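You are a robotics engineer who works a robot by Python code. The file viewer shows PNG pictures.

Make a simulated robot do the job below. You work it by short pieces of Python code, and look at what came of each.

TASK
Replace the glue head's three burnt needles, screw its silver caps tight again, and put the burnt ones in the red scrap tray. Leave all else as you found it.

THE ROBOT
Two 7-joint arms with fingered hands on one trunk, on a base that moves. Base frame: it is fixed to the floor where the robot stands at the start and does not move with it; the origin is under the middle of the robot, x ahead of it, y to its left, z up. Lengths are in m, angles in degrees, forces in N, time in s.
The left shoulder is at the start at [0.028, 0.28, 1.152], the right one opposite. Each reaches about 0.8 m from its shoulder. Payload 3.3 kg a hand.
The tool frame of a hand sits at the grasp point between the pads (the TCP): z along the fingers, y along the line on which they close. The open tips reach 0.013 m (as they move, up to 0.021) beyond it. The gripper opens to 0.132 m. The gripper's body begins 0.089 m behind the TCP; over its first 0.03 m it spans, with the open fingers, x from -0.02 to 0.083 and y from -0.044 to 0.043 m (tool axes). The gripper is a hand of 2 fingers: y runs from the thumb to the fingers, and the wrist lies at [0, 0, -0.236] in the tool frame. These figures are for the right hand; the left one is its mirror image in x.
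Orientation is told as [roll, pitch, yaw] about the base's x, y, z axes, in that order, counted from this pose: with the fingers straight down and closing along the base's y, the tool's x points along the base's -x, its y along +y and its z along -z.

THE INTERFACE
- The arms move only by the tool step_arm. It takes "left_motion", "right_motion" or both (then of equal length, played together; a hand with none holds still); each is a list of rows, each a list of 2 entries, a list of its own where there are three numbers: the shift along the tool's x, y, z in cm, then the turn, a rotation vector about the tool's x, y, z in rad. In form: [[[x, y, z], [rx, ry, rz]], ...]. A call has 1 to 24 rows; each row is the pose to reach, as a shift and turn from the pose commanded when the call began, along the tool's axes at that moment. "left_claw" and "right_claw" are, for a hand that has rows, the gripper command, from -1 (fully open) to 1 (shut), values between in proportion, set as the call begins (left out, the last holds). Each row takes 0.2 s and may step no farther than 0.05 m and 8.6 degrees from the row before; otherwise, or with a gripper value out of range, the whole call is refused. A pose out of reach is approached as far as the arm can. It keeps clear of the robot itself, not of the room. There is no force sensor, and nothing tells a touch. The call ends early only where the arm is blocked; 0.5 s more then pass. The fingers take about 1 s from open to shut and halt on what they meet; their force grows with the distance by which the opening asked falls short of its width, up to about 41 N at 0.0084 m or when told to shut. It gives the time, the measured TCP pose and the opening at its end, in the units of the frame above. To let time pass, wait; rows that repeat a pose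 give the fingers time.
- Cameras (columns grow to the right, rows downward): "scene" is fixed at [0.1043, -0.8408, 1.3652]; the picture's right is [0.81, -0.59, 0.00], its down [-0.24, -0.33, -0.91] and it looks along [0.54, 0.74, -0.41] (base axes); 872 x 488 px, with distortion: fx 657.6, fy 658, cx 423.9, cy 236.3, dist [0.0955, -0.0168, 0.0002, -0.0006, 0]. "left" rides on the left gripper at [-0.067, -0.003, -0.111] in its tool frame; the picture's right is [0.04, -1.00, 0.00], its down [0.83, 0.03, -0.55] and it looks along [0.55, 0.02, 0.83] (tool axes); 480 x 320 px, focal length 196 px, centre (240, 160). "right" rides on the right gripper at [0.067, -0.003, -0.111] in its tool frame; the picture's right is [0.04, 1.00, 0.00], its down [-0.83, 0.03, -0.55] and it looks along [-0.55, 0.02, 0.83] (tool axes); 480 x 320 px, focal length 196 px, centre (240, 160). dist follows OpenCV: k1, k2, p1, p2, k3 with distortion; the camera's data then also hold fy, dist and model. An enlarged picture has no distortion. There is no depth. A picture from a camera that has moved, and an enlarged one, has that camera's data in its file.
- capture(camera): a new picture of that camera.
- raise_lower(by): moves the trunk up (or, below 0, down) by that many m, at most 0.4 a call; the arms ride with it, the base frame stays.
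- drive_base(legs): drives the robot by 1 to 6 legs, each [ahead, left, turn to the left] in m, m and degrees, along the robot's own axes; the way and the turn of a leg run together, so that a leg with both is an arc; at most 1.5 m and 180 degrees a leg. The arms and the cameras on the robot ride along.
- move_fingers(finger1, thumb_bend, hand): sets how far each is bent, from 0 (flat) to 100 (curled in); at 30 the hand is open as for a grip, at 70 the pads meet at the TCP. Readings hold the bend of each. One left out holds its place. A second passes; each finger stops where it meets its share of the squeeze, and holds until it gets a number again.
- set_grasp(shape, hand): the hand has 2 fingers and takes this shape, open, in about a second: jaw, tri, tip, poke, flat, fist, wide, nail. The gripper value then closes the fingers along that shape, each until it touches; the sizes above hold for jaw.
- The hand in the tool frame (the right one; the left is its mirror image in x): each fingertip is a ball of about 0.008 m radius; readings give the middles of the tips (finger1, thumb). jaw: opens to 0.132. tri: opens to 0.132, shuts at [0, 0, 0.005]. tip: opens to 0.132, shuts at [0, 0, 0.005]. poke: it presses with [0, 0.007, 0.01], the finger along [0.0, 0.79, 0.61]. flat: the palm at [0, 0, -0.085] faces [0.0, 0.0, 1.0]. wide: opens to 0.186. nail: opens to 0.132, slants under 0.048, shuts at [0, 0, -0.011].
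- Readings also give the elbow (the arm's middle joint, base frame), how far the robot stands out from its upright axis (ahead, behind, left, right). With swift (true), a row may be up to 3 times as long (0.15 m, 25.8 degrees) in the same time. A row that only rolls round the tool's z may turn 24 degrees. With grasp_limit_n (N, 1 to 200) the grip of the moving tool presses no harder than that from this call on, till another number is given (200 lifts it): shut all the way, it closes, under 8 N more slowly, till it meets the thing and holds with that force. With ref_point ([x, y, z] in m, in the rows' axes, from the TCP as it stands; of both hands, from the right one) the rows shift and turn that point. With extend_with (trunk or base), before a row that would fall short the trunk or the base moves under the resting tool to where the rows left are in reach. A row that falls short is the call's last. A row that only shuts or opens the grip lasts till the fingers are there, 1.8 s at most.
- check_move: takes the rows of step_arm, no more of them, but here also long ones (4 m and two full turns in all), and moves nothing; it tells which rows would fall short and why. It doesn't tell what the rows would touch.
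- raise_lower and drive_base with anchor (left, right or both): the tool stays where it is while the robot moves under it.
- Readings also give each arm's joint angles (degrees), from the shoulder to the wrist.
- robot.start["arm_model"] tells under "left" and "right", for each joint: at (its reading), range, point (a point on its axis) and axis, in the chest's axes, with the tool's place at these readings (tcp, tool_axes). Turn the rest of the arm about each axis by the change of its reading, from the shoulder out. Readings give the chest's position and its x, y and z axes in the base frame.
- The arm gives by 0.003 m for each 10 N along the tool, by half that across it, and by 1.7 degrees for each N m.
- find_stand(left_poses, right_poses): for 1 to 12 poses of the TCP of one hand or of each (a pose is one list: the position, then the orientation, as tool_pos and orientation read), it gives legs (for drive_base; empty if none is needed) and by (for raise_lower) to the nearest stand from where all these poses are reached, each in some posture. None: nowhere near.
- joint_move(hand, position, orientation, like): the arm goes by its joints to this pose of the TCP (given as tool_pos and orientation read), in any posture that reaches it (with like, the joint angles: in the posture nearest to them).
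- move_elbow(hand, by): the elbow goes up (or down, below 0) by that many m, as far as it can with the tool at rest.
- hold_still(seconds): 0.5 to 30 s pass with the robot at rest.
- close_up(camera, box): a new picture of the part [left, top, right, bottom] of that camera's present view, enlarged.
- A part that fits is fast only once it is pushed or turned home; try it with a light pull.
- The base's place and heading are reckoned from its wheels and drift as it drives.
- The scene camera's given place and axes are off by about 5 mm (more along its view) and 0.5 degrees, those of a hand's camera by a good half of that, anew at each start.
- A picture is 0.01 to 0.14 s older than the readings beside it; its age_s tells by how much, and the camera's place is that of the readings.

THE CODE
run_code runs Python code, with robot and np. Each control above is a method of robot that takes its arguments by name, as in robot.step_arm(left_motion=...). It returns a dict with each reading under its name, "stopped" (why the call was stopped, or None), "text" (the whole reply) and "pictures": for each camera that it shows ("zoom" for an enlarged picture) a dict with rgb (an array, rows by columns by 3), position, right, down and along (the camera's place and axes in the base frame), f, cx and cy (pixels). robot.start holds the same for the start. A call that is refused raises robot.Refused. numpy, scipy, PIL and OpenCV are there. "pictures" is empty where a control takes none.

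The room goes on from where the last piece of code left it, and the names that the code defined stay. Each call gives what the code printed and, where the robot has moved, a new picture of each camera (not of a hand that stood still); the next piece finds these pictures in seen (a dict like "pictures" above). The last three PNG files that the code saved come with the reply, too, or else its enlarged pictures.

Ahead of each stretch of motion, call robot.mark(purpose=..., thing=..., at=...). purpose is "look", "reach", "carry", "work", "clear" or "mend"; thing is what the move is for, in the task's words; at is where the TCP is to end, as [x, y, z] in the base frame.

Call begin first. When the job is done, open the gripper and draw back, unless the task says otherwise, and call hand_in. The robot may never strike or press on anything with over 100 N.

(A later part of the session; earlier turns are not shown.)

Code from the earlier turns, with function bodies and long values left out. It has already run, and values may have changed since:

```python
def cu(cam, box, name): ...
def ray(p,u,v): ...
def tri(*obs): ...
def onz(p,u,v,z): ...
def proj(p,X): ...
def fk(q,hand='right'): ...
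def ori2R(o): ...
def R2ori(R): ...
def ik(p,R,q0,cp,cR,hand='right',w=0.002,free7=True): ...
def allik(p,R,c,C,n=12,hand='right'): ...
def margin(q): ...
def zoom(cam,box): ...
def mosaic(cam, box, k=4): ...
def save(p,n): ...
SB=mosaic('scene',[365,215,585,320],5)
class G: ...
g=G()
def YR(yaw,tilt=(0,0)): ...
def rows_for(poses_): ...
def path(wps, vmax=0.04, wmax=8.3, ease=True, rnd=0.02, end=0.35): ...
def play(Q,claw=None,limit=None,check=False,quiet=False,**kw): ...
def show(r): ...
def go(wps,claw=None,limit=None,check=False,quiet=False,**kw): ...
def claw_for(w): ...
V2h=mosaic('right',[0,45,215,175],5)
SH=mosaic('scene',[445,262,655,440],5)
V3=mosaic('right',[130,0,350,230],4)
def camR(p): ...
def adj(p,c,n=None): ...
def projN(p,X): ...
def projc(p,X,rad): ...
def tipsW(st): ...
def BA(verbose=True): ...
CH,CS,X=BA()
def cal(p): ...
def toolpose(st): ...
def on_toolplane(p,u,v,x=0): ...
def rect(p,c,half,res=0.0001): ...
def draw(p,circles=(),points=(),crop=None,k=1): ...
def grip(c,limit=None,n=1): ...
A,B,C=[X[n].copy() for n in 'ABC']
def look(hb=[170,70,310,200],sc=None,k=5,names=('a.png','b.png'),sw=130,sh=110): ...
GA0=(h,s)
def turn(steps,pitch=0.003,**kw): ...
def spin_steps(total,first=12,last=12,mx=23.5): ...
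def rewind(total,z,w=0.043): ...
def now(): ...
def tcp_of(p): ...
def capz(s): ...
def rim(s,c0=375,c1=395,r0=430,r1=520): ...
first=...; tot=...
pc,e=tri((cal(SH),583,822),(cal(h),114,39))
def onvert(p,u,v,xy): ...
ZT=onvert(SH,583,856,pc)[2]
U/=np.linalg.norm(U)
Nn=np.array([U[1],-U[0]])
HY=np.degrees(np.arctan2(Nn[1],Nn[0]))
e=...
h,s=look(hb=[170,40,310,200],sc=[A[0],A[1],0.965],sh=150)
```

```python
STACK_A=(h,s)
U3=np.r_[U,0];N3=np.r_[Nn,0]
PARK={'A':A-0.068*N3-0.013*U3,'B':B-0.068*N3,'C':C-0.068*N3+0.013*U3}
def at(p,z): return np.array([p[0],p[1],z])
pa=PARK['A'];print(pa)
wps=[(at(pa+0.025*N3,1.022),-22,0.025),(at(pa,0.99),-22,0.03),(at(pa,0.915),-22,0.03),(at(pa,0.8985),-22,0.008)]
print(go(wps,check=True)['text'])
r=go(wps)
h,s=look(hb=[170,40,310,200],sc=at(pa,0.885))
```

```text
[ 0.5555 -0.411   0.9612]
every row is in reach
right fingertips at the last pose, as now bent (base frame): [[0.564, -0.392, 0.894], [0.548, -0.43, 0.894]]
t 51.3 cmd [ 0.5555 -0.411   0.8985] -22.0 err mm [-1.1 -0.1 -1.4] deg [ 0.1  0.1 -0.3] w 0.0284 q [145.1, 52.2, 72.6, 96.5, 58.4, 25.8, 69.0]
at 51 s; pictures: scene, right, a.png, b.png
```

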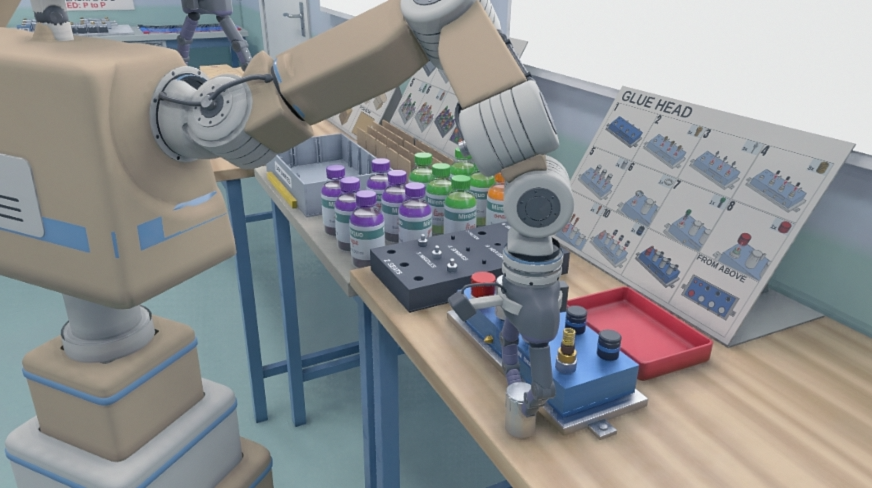

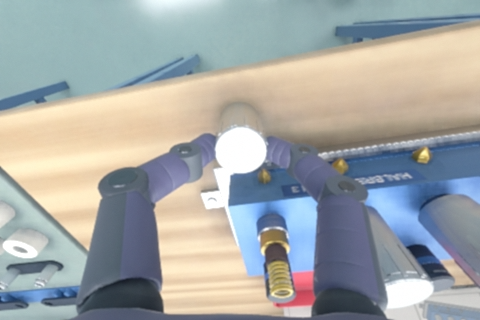

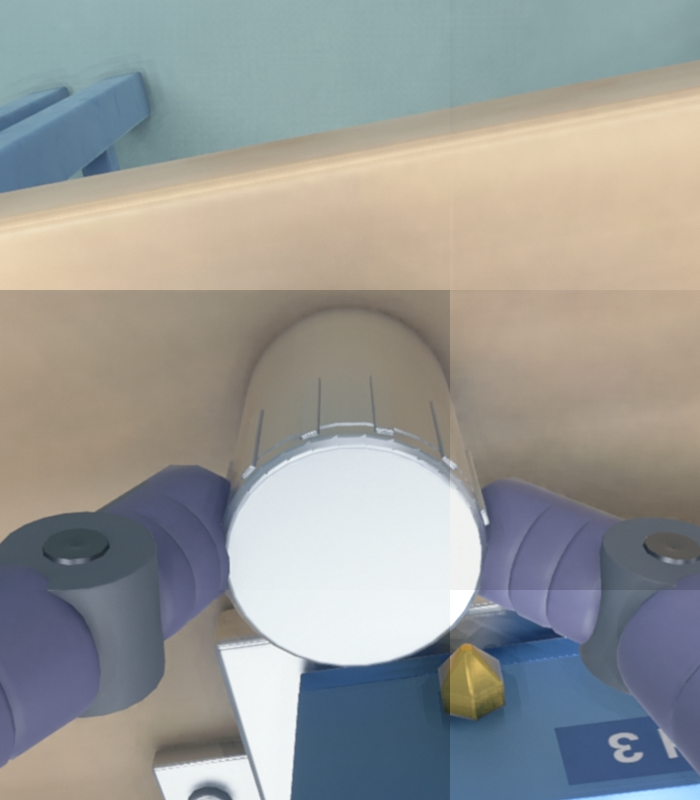

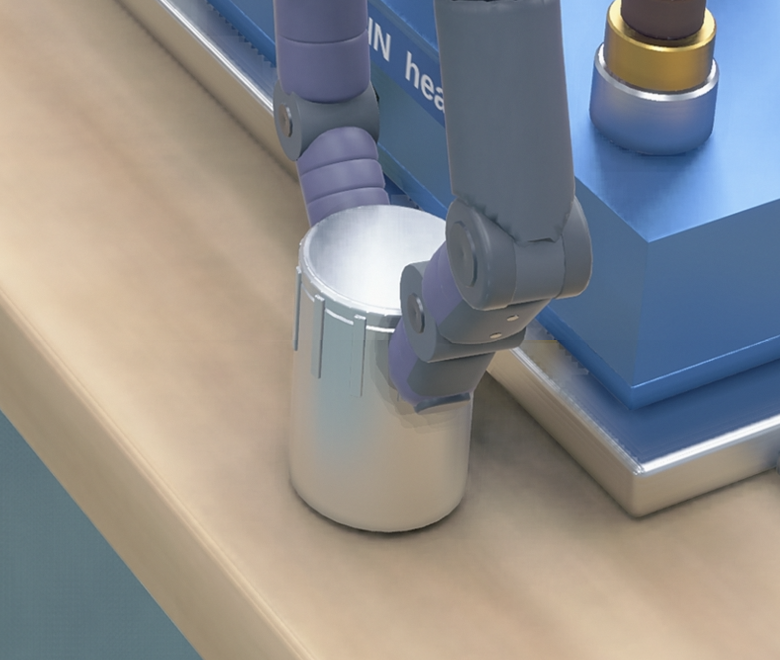

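```python
VA_low=mosaic('right',[235,195,320,315],6);VA_low['st']=g.st
robot.mark(purpose='clear',thing='silver cap',at=at(pa,0.985).tolist())
grip(claw_for(0.048))
robot.mark(purpose='reach',thing='silver cap',at=at(B,0.957).tolist())
r=go([(at(pa,0.93),-22,0.02),(at(pa,0.985),-26,0.035),(at(B,0.99),-95),(at(B,0.957),-112,0.012)])
h,s=look(sc=at(B,0.937),names=None)
save(draw(h,[(B,0.0155)],tipsW(g.st)),'a.png');save(draw(s,[(B,0.0155)],tipsW(g.st)),'b.png');save(VA_low,'c.png')
print(tcp_of(h)[0]-g.P)
```

```text
t 52.4 cmd [ 0.5555 -0.411   0.8985] -22.0 err mm [-0.9 -0.2 -1. ] deg [ 0.1 -0.  -0.3] w 0.0473 q [145.1, 52.1, 72.6, 96.5, 58.4, 25.8, 69.0]
t 56.1 cmd [ 0.6353 -0.3488  0.957 ] -112.0 err mm [-1.   1.5 -1.1] deg [-0.  -0.1 -0.1] w 0.0474 q [150.9, 33.0, 86.3, 102.7, 43.6, 36.9, 166.1]
[ 0.001  -0.0005 -0.001 ]
at 56 s; pictures: scene, right, a.png, b.png, c.png
```

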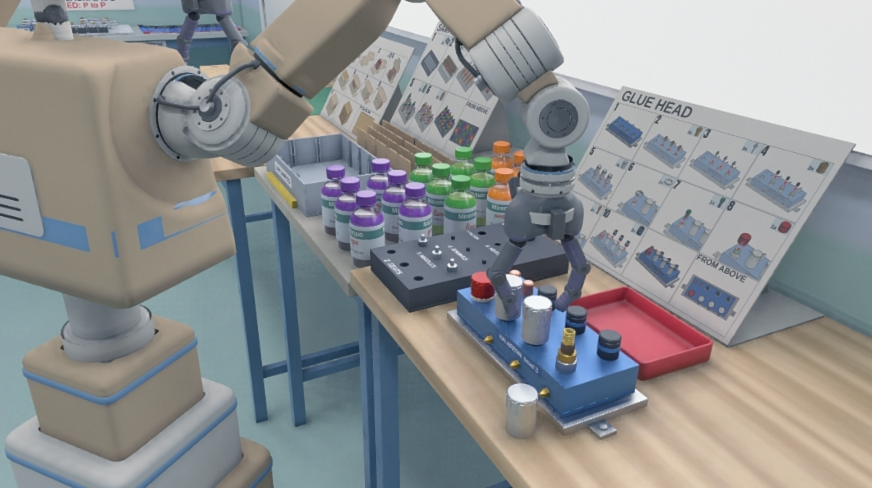

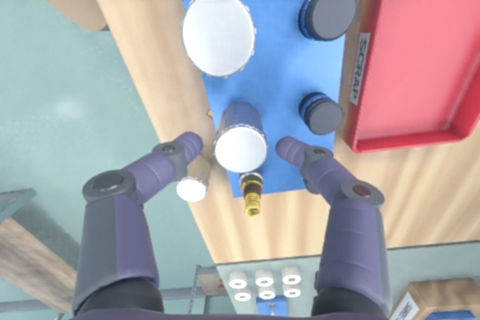

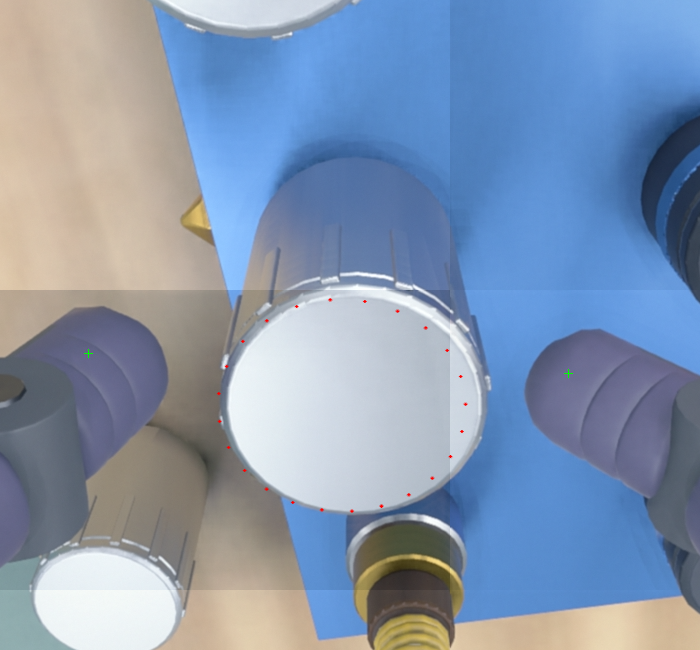

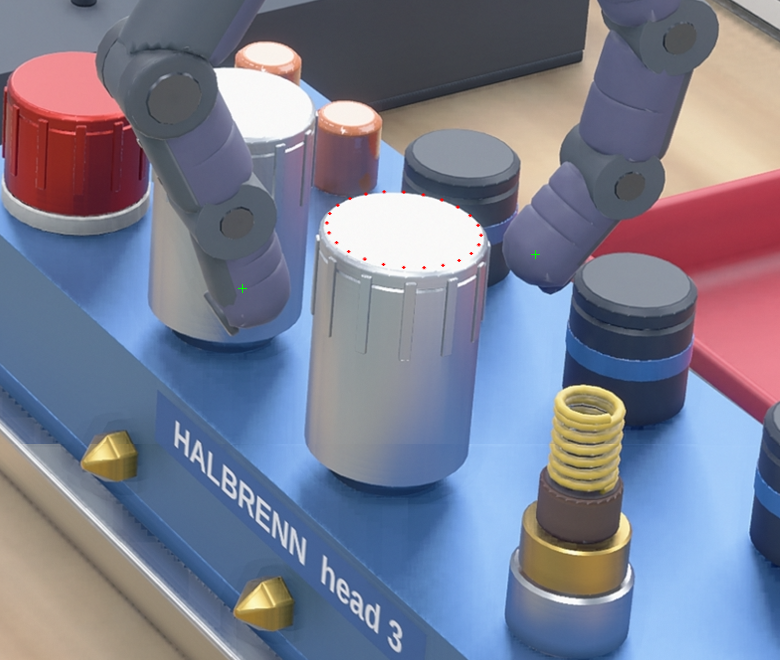

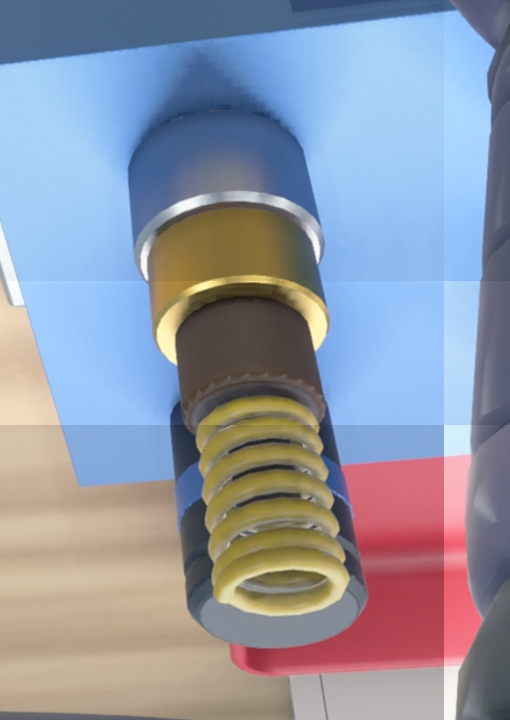

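```python
def rewind2(total,z,up=0.006,w=0.0415,xy=None):
    grip_q(claw_for(w))
    st=np.cumsum(spin_steps(total,first=8,last=8));n=len(st);top=max(g.P[2],z)+up
    zz=np.full(n,top);z0=g.P[2]
    zz[0]=max(top-0.002,z0);zz[1]=max(top-0.001,z0);zz[-1]=z;zz[-2]=top-0.002;zz[-3]=top-0.001
    xy=g.P[:2] if xy is None else xy
    return play(np.array([[xy[0],xy[1],zz[i],g.yaw+st[i]] for i in range(n)]))
def grip_q(c,limit=None): return play(np.array([np.r_[g.P,g.yaw]]),claw=c,limit=limit,quiet=True)
def unscrew(P_):
    robot.mark(purpose='work',thing='silver cap',at=at(P_,0.965).tolist())
    z=g.P[2]
    for k in range(3):
        grip(1.0)
        r=turn(spin_steps(338,first=9,last=10),pitch=0.002)
        if r['stopped']: return
        z+=0.002*338/360
        r=rewind2(-338,z)
        if r['stopped']: return
    grip(1.0)
    return turn([10,22,23,23,12],pitch=0.0032*360/90)
SB0=s
r=unscrew(B)
h,s=look(sc=at(B,0.937))
```

```text
t 57.4 cmd [ 0.6353 -0.3488  0.957 ] -112.0 err mm [-1.7  0.7 -2.2] deg [0.  0.  0.3] w 0.0283 q [150.8, 33.1, 86.3, 102.8, 43.6, 36.7, 165.7]
t 61.1 cmd [ 0.6353 -0.3488  0.9589] 226.0 err mm [-0.4  0.8 -1.6] deg [ 0.3 -0.1  0. ] w 0.0281 q [133.7, 36.7, 76.8, 98.5, 70.9, 29.3, -162.3]
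t 65.7 cmd [ 0.6353 -0.3488  0.9589] -112.0 err mm [ 0.8  0.7 -0.2] deg [ 0.1  0.1 -0.3] w 0.0431 q [159.1, 32.2, 90.7, 103.2, 30.4, 40.1, 161.5]
t 66.9 cmd [ 0.6353 -0.3488  0.9589] -112.0 err mm [ 0.5 -0.6 -1.3] deg [ 0.1  0.1 -0.2] w 0.0297 q [159.0, 32.3, 90.7, 103.4, 30.5, 39.8, 161.3]
t 70.7 cmd [ 0.6353 -0.3488  0.9608] 226.0 err mm [-0.8 -0.1 -1.2] deg [0.3 0.  0.1] w 0.0293 q [135.2, 36.3, 77.1, 98.4, 69.4, 30.5, -162.5]
t 75.5 cmd [ 0.6353 -0.3488  0.9608] -112.0 err mm [1.1 0.3 0.4] deg [ 0.2  0.2 -0.5] w 0.0404 q [158.2, 32.0, 90.1, 102.9, 32.2, 40.3, 162.6]
t 76.8 cmd [ 0.6353 -0.3488  0.9608] -112.0 err mm [ 0.4 -0.6 -1.9] deg [-0.1  0.1 -0.1] w 0.0267 q [158.1, 32.1, 90.0, 103.1, 32.3, 39.9, 162.1]
t 80.6 cmd [ 0.6353 -0.3488  0.9626] 226.0 err mm [-0.2  0.6 -1.2] deg [-0.1  0.1  0.2] w 0.0267 q [134.1, 36.2, 76.3, 98.3, 70.9, 30.0, -162.1]
t 85.4 cmd [ 0.6353 -0.3488  0.9626] -112.0 err mm [-0.1 -1.4 -0.4] deg [ 0.1 -0.  -0.2] w 0.0423 q [159.9, 31.8, 90.8, 103.1, 29.6, 40.7, 161.2]
t 86.6 cmd [ 0.6353 -0.3488  0.9626] -112.0 err mm [-0.5 -1.7 -1. ] deg [-0.1  0.  -0.1] w 0.0299 q [159.7, 31.7, 90.7, 103.5, 29.6, 40.2, 160.9]
t 88.1 cmd [ 0.6353 -0.3488  0.9658] -22.0 err mm [ 0.3 -1.4  2.4] deg [ 0.1 -0.3  0. ] w 0.0299 q [147.7, 33.0, 82.6, 101.0, 51.6, 37.0, 79.4]
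at 88 s; pictures: scene, right, a.png, b.png
```

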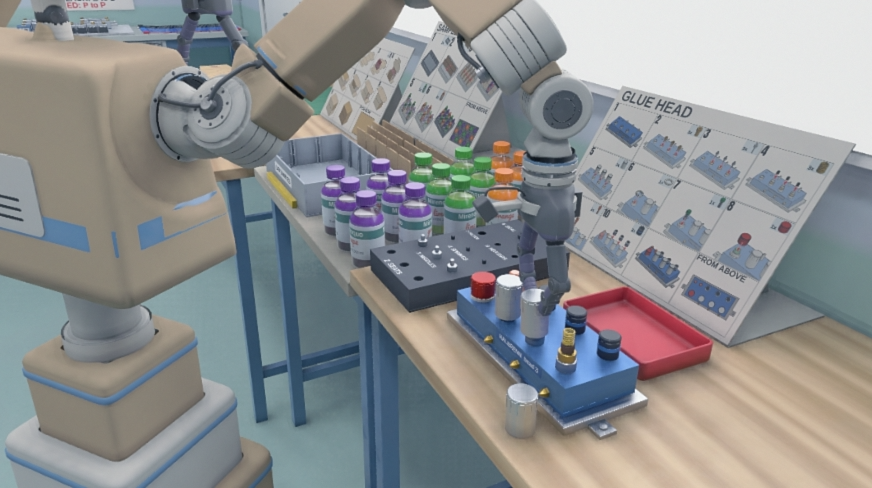

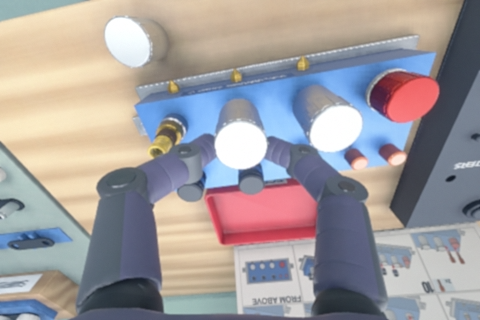

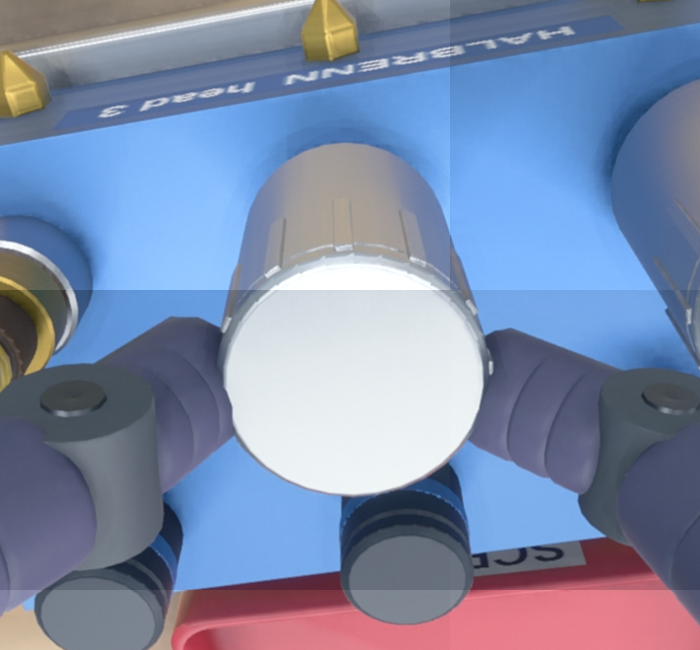

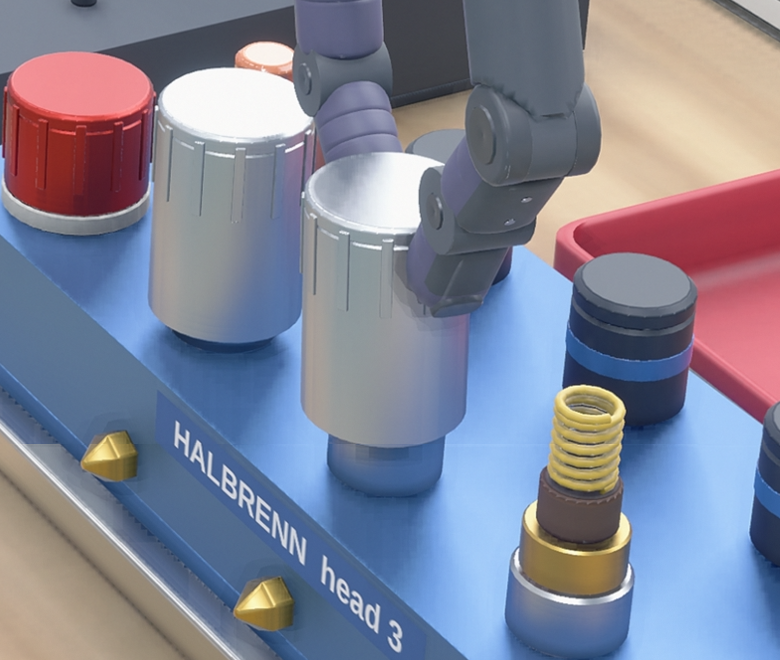

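```python
pb=PARK['B']
robot.mark(purpose='carry',thing='silver cap',at=at(pb,0.8985).tolist())
r=go([(at(B,0.985),g.yaw,0.008),(at(B,1.03),g.yaw,0.014)],claw=1.0,limit=12)
h,s=look(hb=[170,40,310,200],sc=at(B,0.965),sh=150);STACK_B=(h,s)
```

```text
t 89.9 cmd [ 0.6353 -0.3488  1.03  ] -22.0 err mm [-0.  -0.2 -0.7] deg [-0.  -0.3 -0.3] w 0.0283 q [154.5, 27.7, 77.8, 96.3, 54.7, 47.8, 83.7]
at 90 s; pictures: scene, right, a.png, b.png
```

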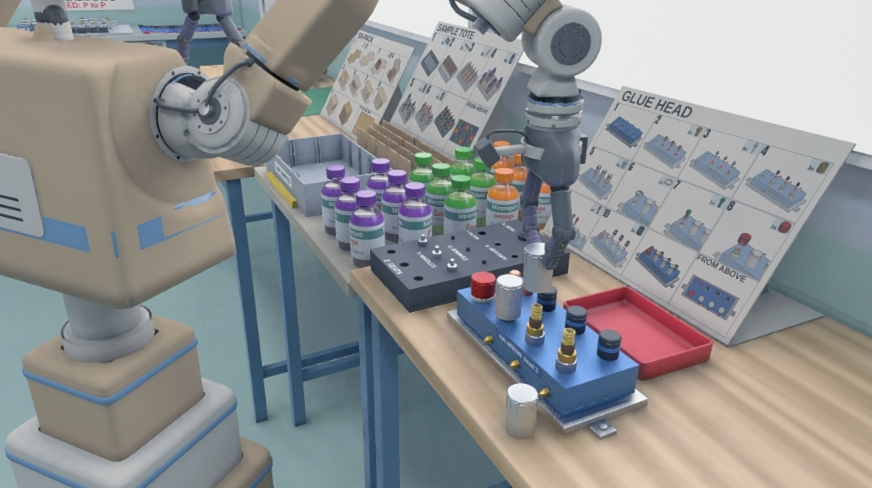

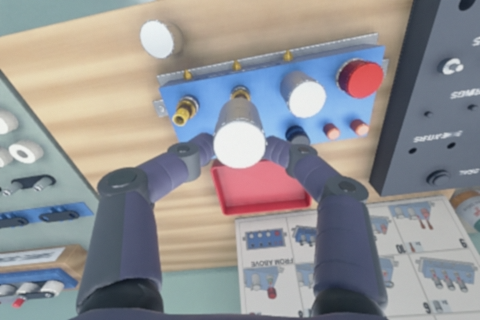

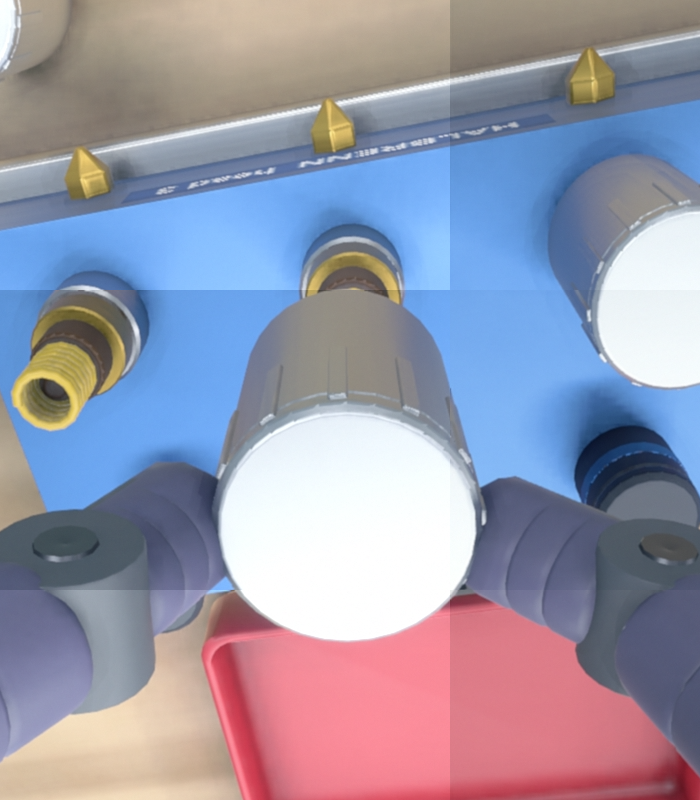

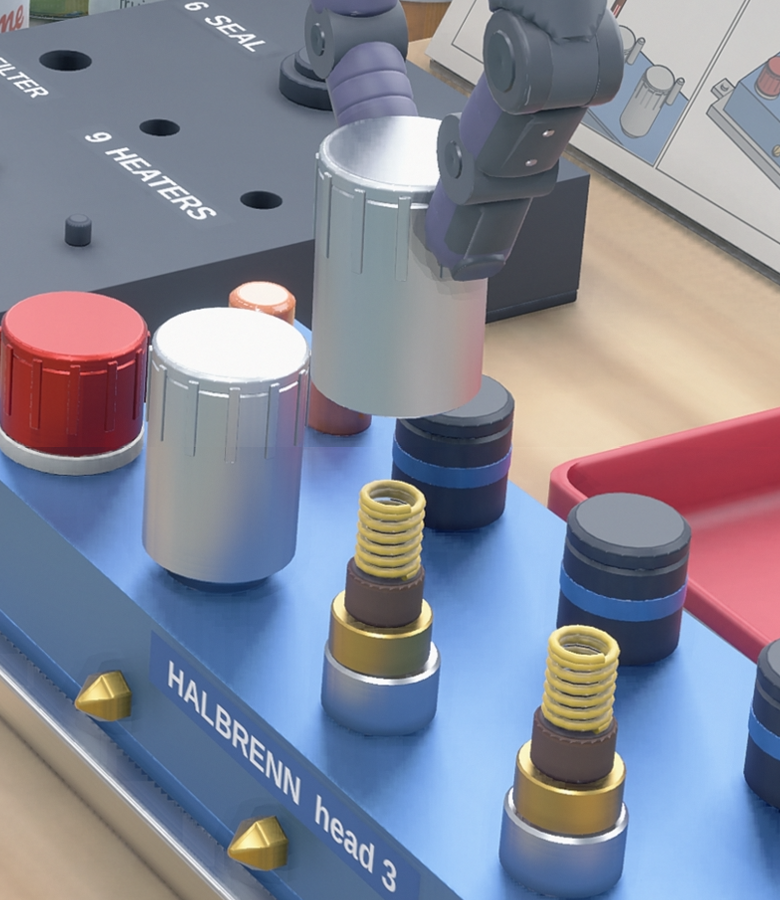

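```python
pb=PARK['B']+0.003*N3
r=go([(at(pb+0.025*N3,1.022),-22,0.025),(at(pb,0.99),-22,0.03),(at(pb,0.915),-22,0.03),(at(pb,0.8985),-22,0.008)])
h,s=look(hb=[170,40,310,200],sc=at(pb,0.885))
```

```text
t 92.1 cmd [ 0.5713 -0.3377  0.8985] -22.0 err mm [0.2 0.3 1.3] deg [-0.  -0.3 -0.3] w 0.0283 q [142.4, 39.4, 82.0, 115.3, 49.4, 21.3, 64.6]
at 92 s; pictures: scene, right, a.png, b.png
```

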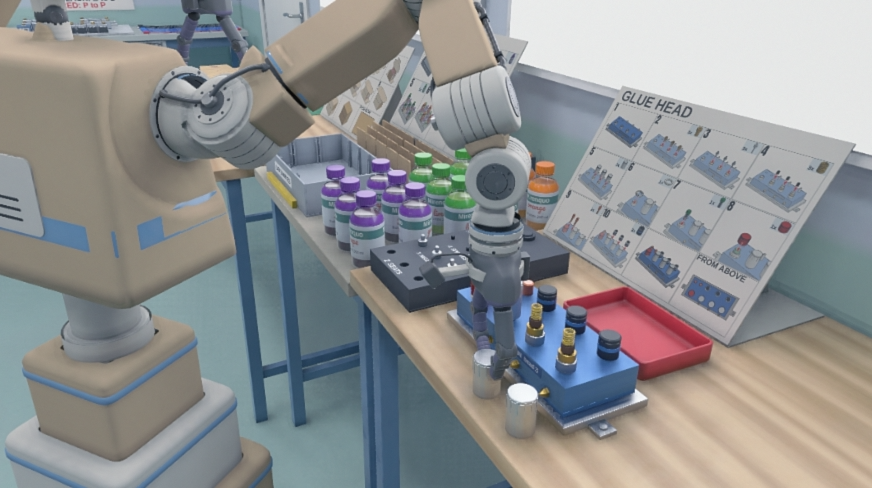

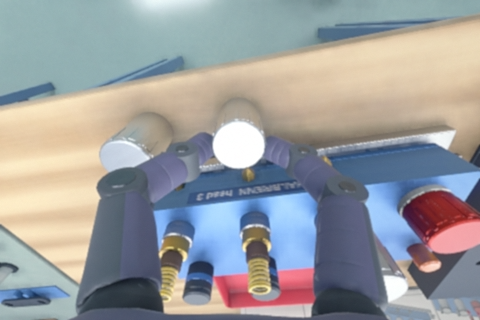

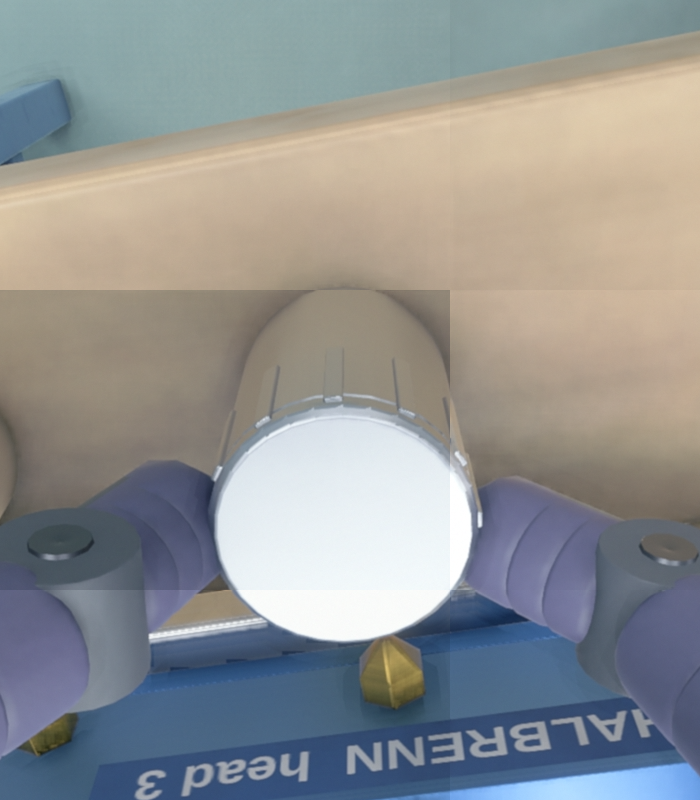

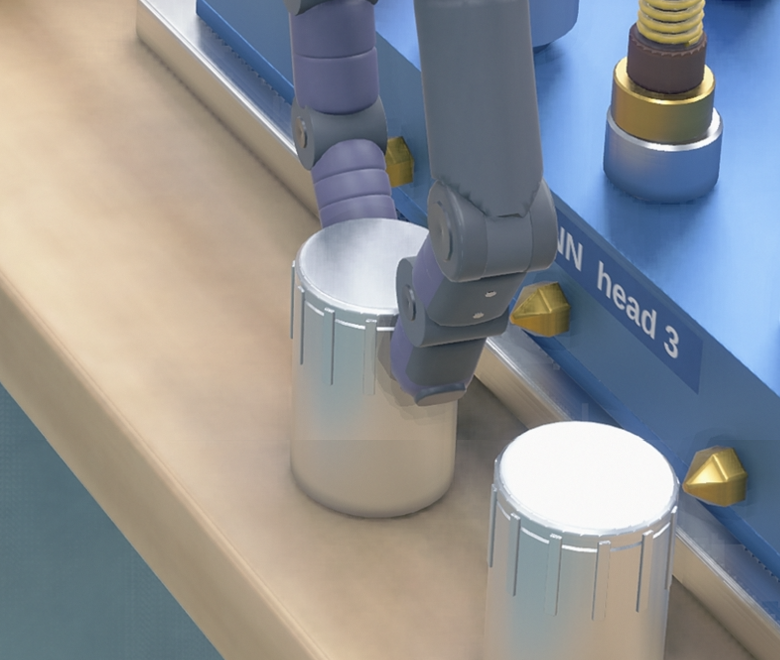

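```python
def viewdir(p,P_):
    d=np.array(P_[:2])-cal(p)['position'][:2];return d/np.linalg.norm(d)
cxy=g.P[:2]+0.003*(g.R[:,0])[:2]
print(onvert(s,373,517,cxy-0.016*viewdir(s,cxy)))
# bench plane from the first cap, which stands on it
s2=mosaic('scene',[460,335,560,445],6);save(draw(s2,[(at(cxy,0.853),0.016),(at(PARK['A'],0.853),0.016),(at(PARK['A'],0.904),0.0155),(at(cxy,0.904),0.0155)]),'a.png')
```

```text
[ 0.5588 -0.3494  0.8504]
at 92 s; pictures: a.png
```

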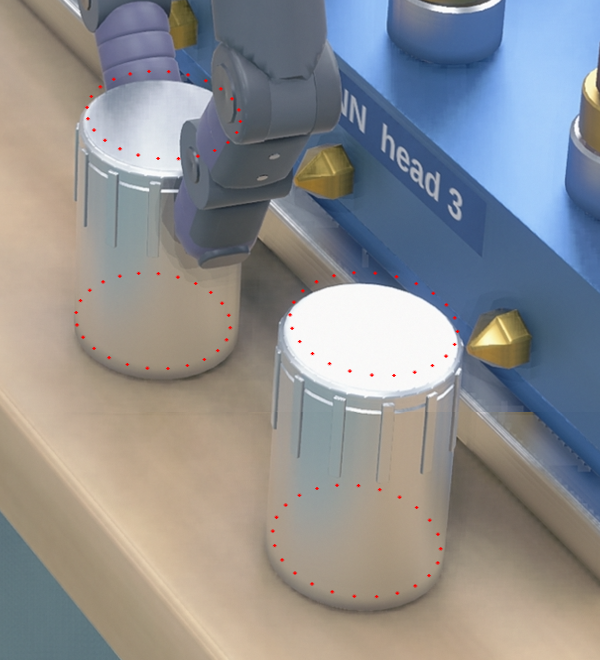

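```python
robot.mark(purpose='clear',thing='silver cap',at=at(pb,0.985).tolist())
grip(claw_for(0.046))
robot.mark(purpose='reach',thing='silver cap',at=at(C,0.957).tolist())
r=go([(at(pb,0.93),-22,0.02),(at(pb,0.985),-26,0.035),(at(C,0.99),-92),(at(C,0.957),-107,0.012)],limit=200,claw=claw_for(0.046))
h,s=look(sc=at(C,0.937))
```

```text
t 93.1 cmd [ 0.5713 -0.3377  0.8985] -22.0 err mm [ 0.  -0.  -0.8] deg [ 0.1 -0.4 -0.3] w 0.0467 q [142.3, 39.5, 82.1, 115.3, 49.4, 21.2, 64.6]
t 96.5 cmd [ 0.6459 -0.2879  0.957 ] -107.0 err mm [-0.2  0.7 -1.2] deg [ 0.1  0.1 -0.1] w 0.0471 q [149.5, 23.6, 93.6, 113.6, 38.8, 33.9, 162.9]
at 96 s; pictures: scene, right, a.png, b.png
```

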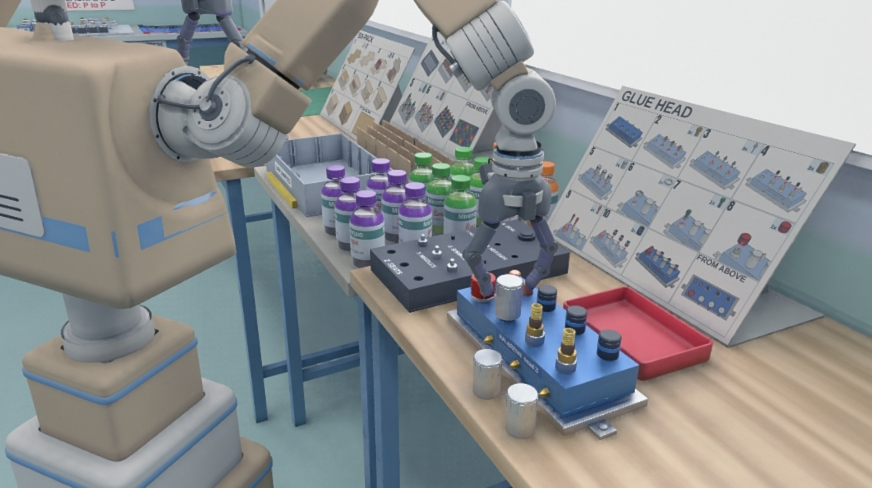

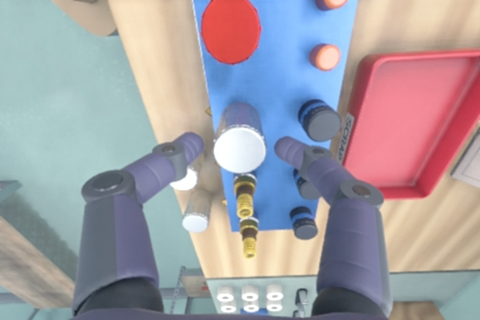

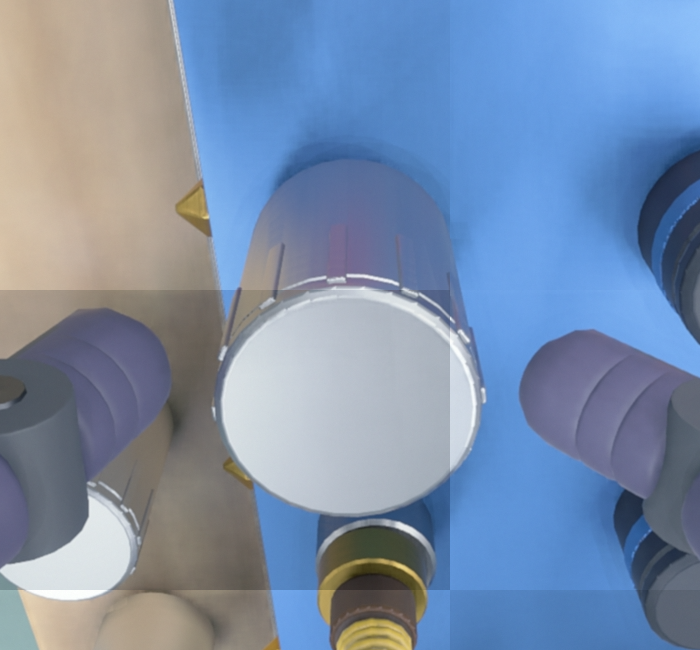

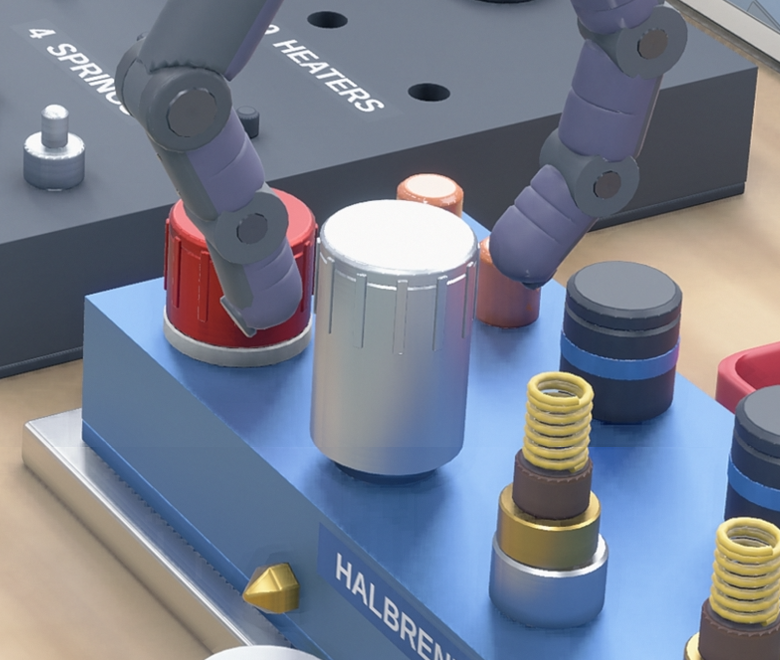

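```python
def unscrew(P_,up=0.002):
    robot.mark(purpose='work',thing='silver cap',at=at(P_,0.965).tolist())
    z=g.P[2]
    for k in range(3):
        grip(1.0,limit=200 if k==0 else 20)
        r=turn(spin_steps(338,first=9,last=10),pitch=0.002)
        if r['stopped']: return
        z+=0.002*338/360
        r=rewind2(-338,z,up=up)
        if r['stopped']: return
    grip(1.0,limit=15)
    return turn([10,22,23,23,12],pitch=0.0032*360/90)
SC0=s
r=unscrew(C)
h,s=look(sc=at(C,0.937))
```

```text
t 98.1 cmd [ 0.6459 -0.2879  0.957 ] -107.0 err mm [-1.4  0.7 -2.1] deg [ 0.1 -0.   0.2] w 0.0289 q [149.5, 23.6, 93.6, 113.8, 38.8, 33.7, 162.6]
t 101.8 cmd [ 0.6459 -0.2879  0.9589] 231.0 err mm [-0.1  0.4 -2. ] deg [-0.1 -0.1  0.1] w 0.0288 q [129.4, 25.2, 80.5, 111.2, 69.3, 27.4, -167.7]
t 106.4 cmd [ 0.6459 -0.2879  0.9589] -107.0 err mm [-1.3  0.2  0.2] deg [ 0.2  0.  -0.3] w 0.0412 q [156.1, 23.5, 97.4, 114.2, 28.7, 35.7, 160.3]
t 107.7 cmd [ 0.6459 -0.2879  0.9589] -107.0 err mm [-0.3 -1.3 -0.3] deg [ 0.1  0.1 -0.1] w 0.0287 q [156.0, 23.6, 97.5, 114.1, 28.7, 35.6, 160.1]
t 111.5 cmd [ 0.6459 -0.2879  0.9608] 231.0 err mm [-1.2 -0.4 -0.9] deg [ 0.1 -0.2  0.1] w 0.028 q [128.4, 25.5, 79.2, 110.5, 71.7, 27.4, -167.0]
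t 116.0 cmd [ 0.6459 -0.2879  0.9608] -107.0 err mm [-0.  -0.5 -0.4] deg [ 0.1 -0.  -0.4] w 0.0411 q [157.6, 23.5, 98.3, 114.1, 26.5, 36.2, 159.9]
t 117.9 cmd [ 0.6459 -0.2879  0.9608] -107.0 err mm [ 0.4 -1.1 -1. ] deg [ 0.1  0.1 -0.2] w 0.0277 q [157.6, 23.5, 98.3, 114.2, 26.6, 36.0, 159.6]
t 121.5 cmd [ 0.6459 -0.2879  0.9626] 231.0 err mm [-1.9 -1.  -1.7] deg [0.  0.  0.1] w 0.0272 q [129.6, 25.2, 79.7, 110.5, 70.4, 28.2, -167.0]
t 127.1 cmd [ 0.6459 -0.2879  0.9626] -107.0 err mm [ 0.3 -0.   0.3] deg [ 0.2 -0.2 -0.3] w 0.0417 q [156.4, 23.3, 97.1, 113.8, 29.0, 36.1, 160.4]
t 128.2 cmd [ 0.6459 -0.2879  0.9626] -107.0 err mm [-0.3 -0.2 -0.2] deg [ 0.2 -0.1  0. ] w 0.0289 q [156.4, 23.4, 97.0, 113.9, 29.1, 36.1, 160.0]
t 129.7 cmd [ 0.6459 -0.2879  0.9658] -17.0 err mm [-0.8 -1.  -0. ] deg [ 0.3  0.1 -0.1] w 0.0281 q [147.2, 22.8, 90.2, 112.8, 44.7, 34.9, 74.6]
at 130 s; pictures: scene, right, a.png, b.png
```

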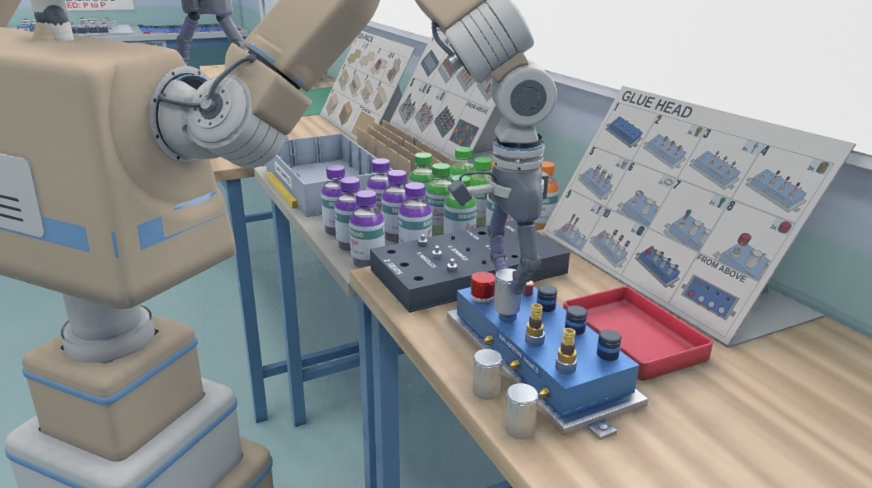

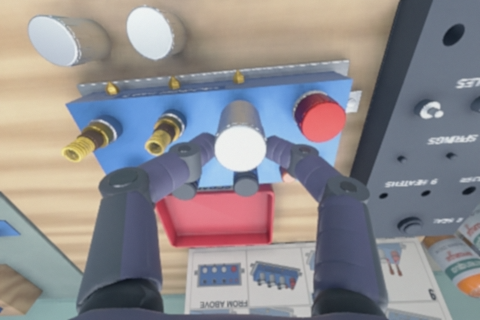

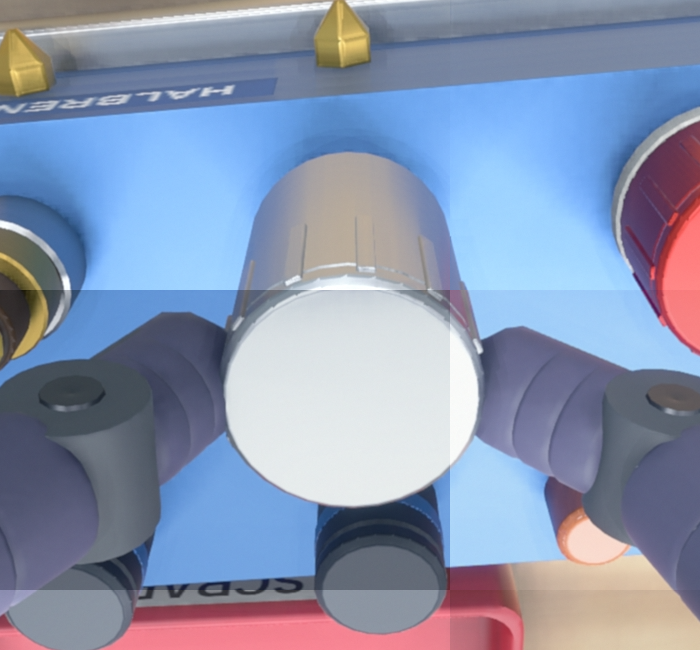

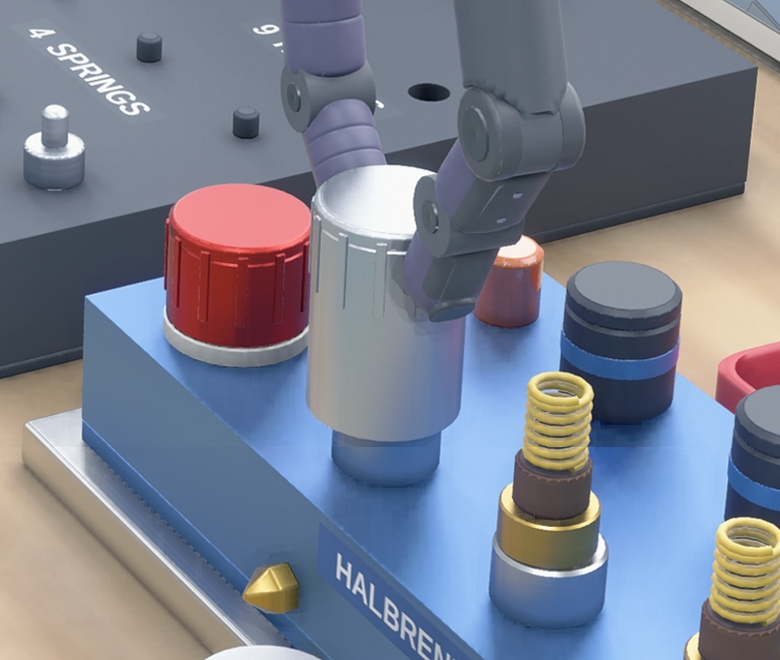

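```python
pc_=PARK['C']+0.001*N3
robot.mark(purpose='carry',thing='silver cap',at=at(pc_,0.898).tolist())
y=g.yaw
r=go([(at(C,0.985),y,0.008),(at(C,1.03),y,0.016),(at(pc_+0.025*N3,1.026),y,0.025),(at(pc_,0.99),y,0.03),(at(pc_,0.915),y,0.03),(at(pc_,0.898),y,0.008)])
h,s=look(hb=[170,40,310,200],sc=at(pc_,0.885))
VC_low=mosaic('right',[150,195,300,315],6);VC_low['st']=g.st;save(VC_low,'c.png')
```

```text
t 133.2 cmd [ 0.5821 -0.2636  0.898 ] -17.0 err mm [ 1.8  0.5 -1.1] deg [ 0.2  0.1 -0. ] w 0.0281 q [141.1, 27.8, 90.8, 129.6, 43.1, 16.5, 60.7]
at 133 s; pictures: scene, right, a.png, b.png, c.png
```

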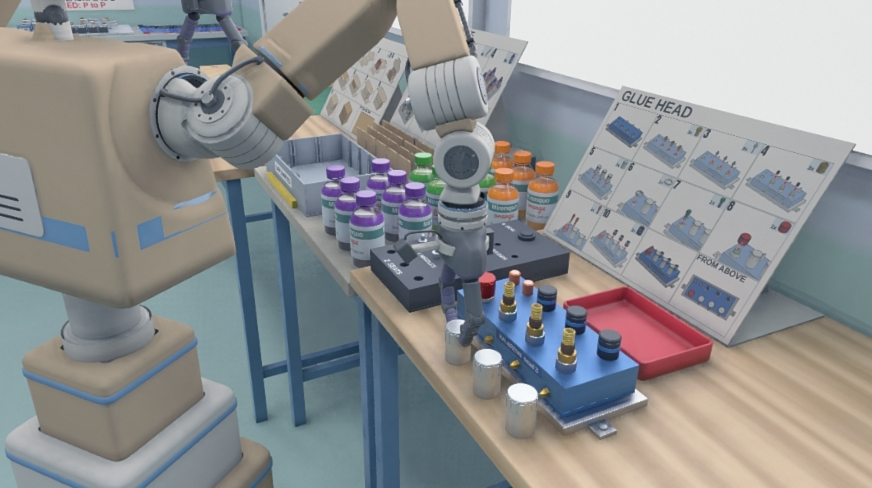

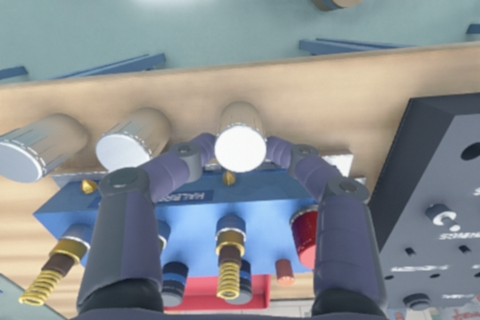

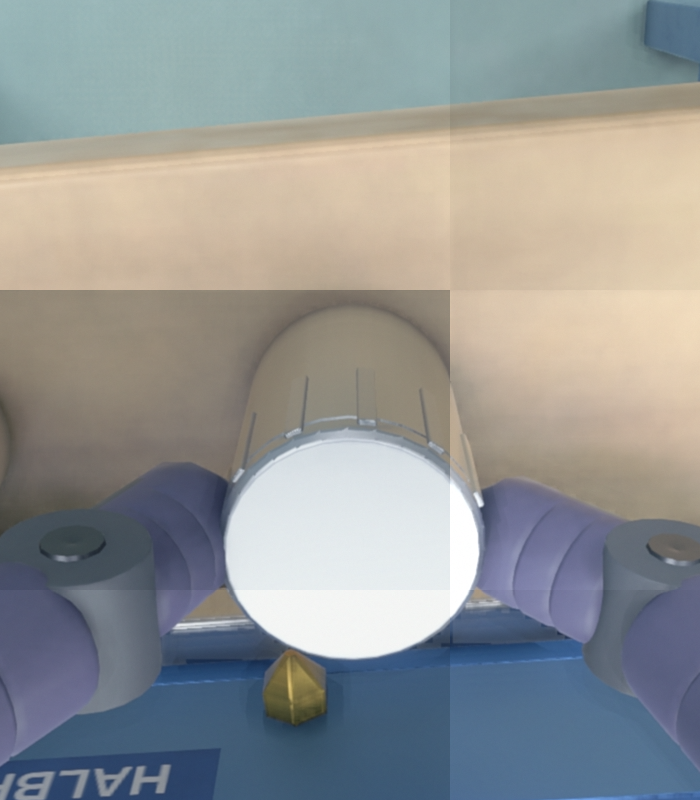

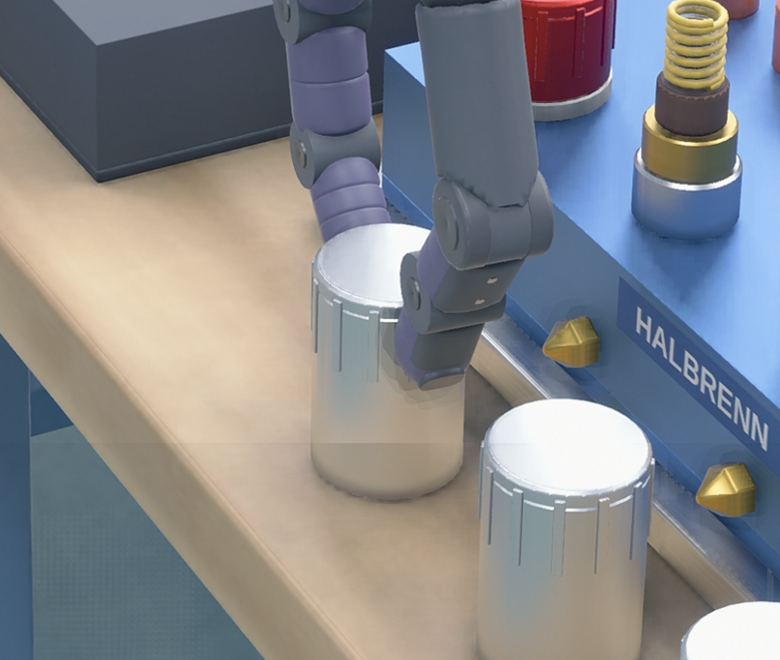

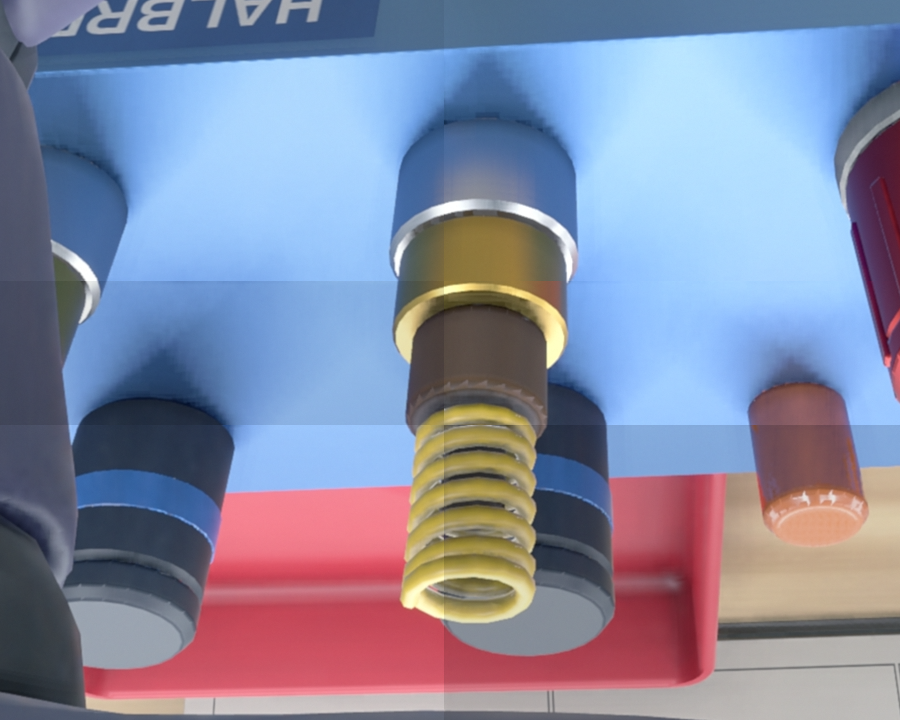

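```python
sA=STACK_A[1];vd=viewdir(sA,A)
def width(p,u0,u1,v,P_):
    a=onvert(p,u0,v,P_);b=onvert(p,u1,v,P_)
    o,d0=ray(cal(p),u0,v);o,d1=ray(cal(p),u1,v)
    def lat(d): 
        d=d[:2]/np.linalg.norm(d[:2]);w=np.array(P_[:2])-o[:2];return d[0]*w[1]-d[1]*w[0]
    return round(abs(lat(d0)-lat(d1)),4),round((lat(d0)+lat(d1))/2,4)
for n,u0,u1,v in [('boss',309,434,700),('seat',324,432,645),('collar',340,424,600),('spring',354,426,540)]: print(n,width(sA,u0,u1,v,A))
for n,u,v,rr in [('boss base',371,754,.012),('boss top',373,699,.0115),('seat top',378,649,.01),('collar base',380,640,.008),('collar top',382,599,.0075),('spring base',386,590,.006),('spring top',392,503,0)]: print(n,onvert(sA,u,v,A[:2]-rr*vd))
sN=mosaic('scene',[405,225,505,285],6)
n1=X['n1'];save(draw(sN,[(at(X[n],0.8918),0.008) for n in ('n1','n2','n3')]+[(at(X[n],0.9018),0.008) for n in ('n1','n2','n3')],[X[n] for n in ('n1','n2','n3','p1','p2','p3')],k=2),'a.png')
```

```text
boss (np.float64(0.0237), np.float64(0.0003))
seat (np.float64(0.0203), np.float64(0.0004))
collar (np.float64(0.0157), np.float64(0.0002))
spring (np.float64(0.0134), np.float64(0.0005))
boss base [ 0.6163 -0.4186  0.9045]
boss top [ 0.6162 -0.4176  0.9168]
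seat top [ 0.6173 -0.4166  0.9273]
collar base [ 0.619  -0.4155  0.928 ]
collar top [ 0.6191 -0.4148  0.937 ]
spring base [ 0.6206 -0.4143  0.9381]
spring top [ 0.6248 -0.41    0.9539]
at 133 s; pictures: a.png
```

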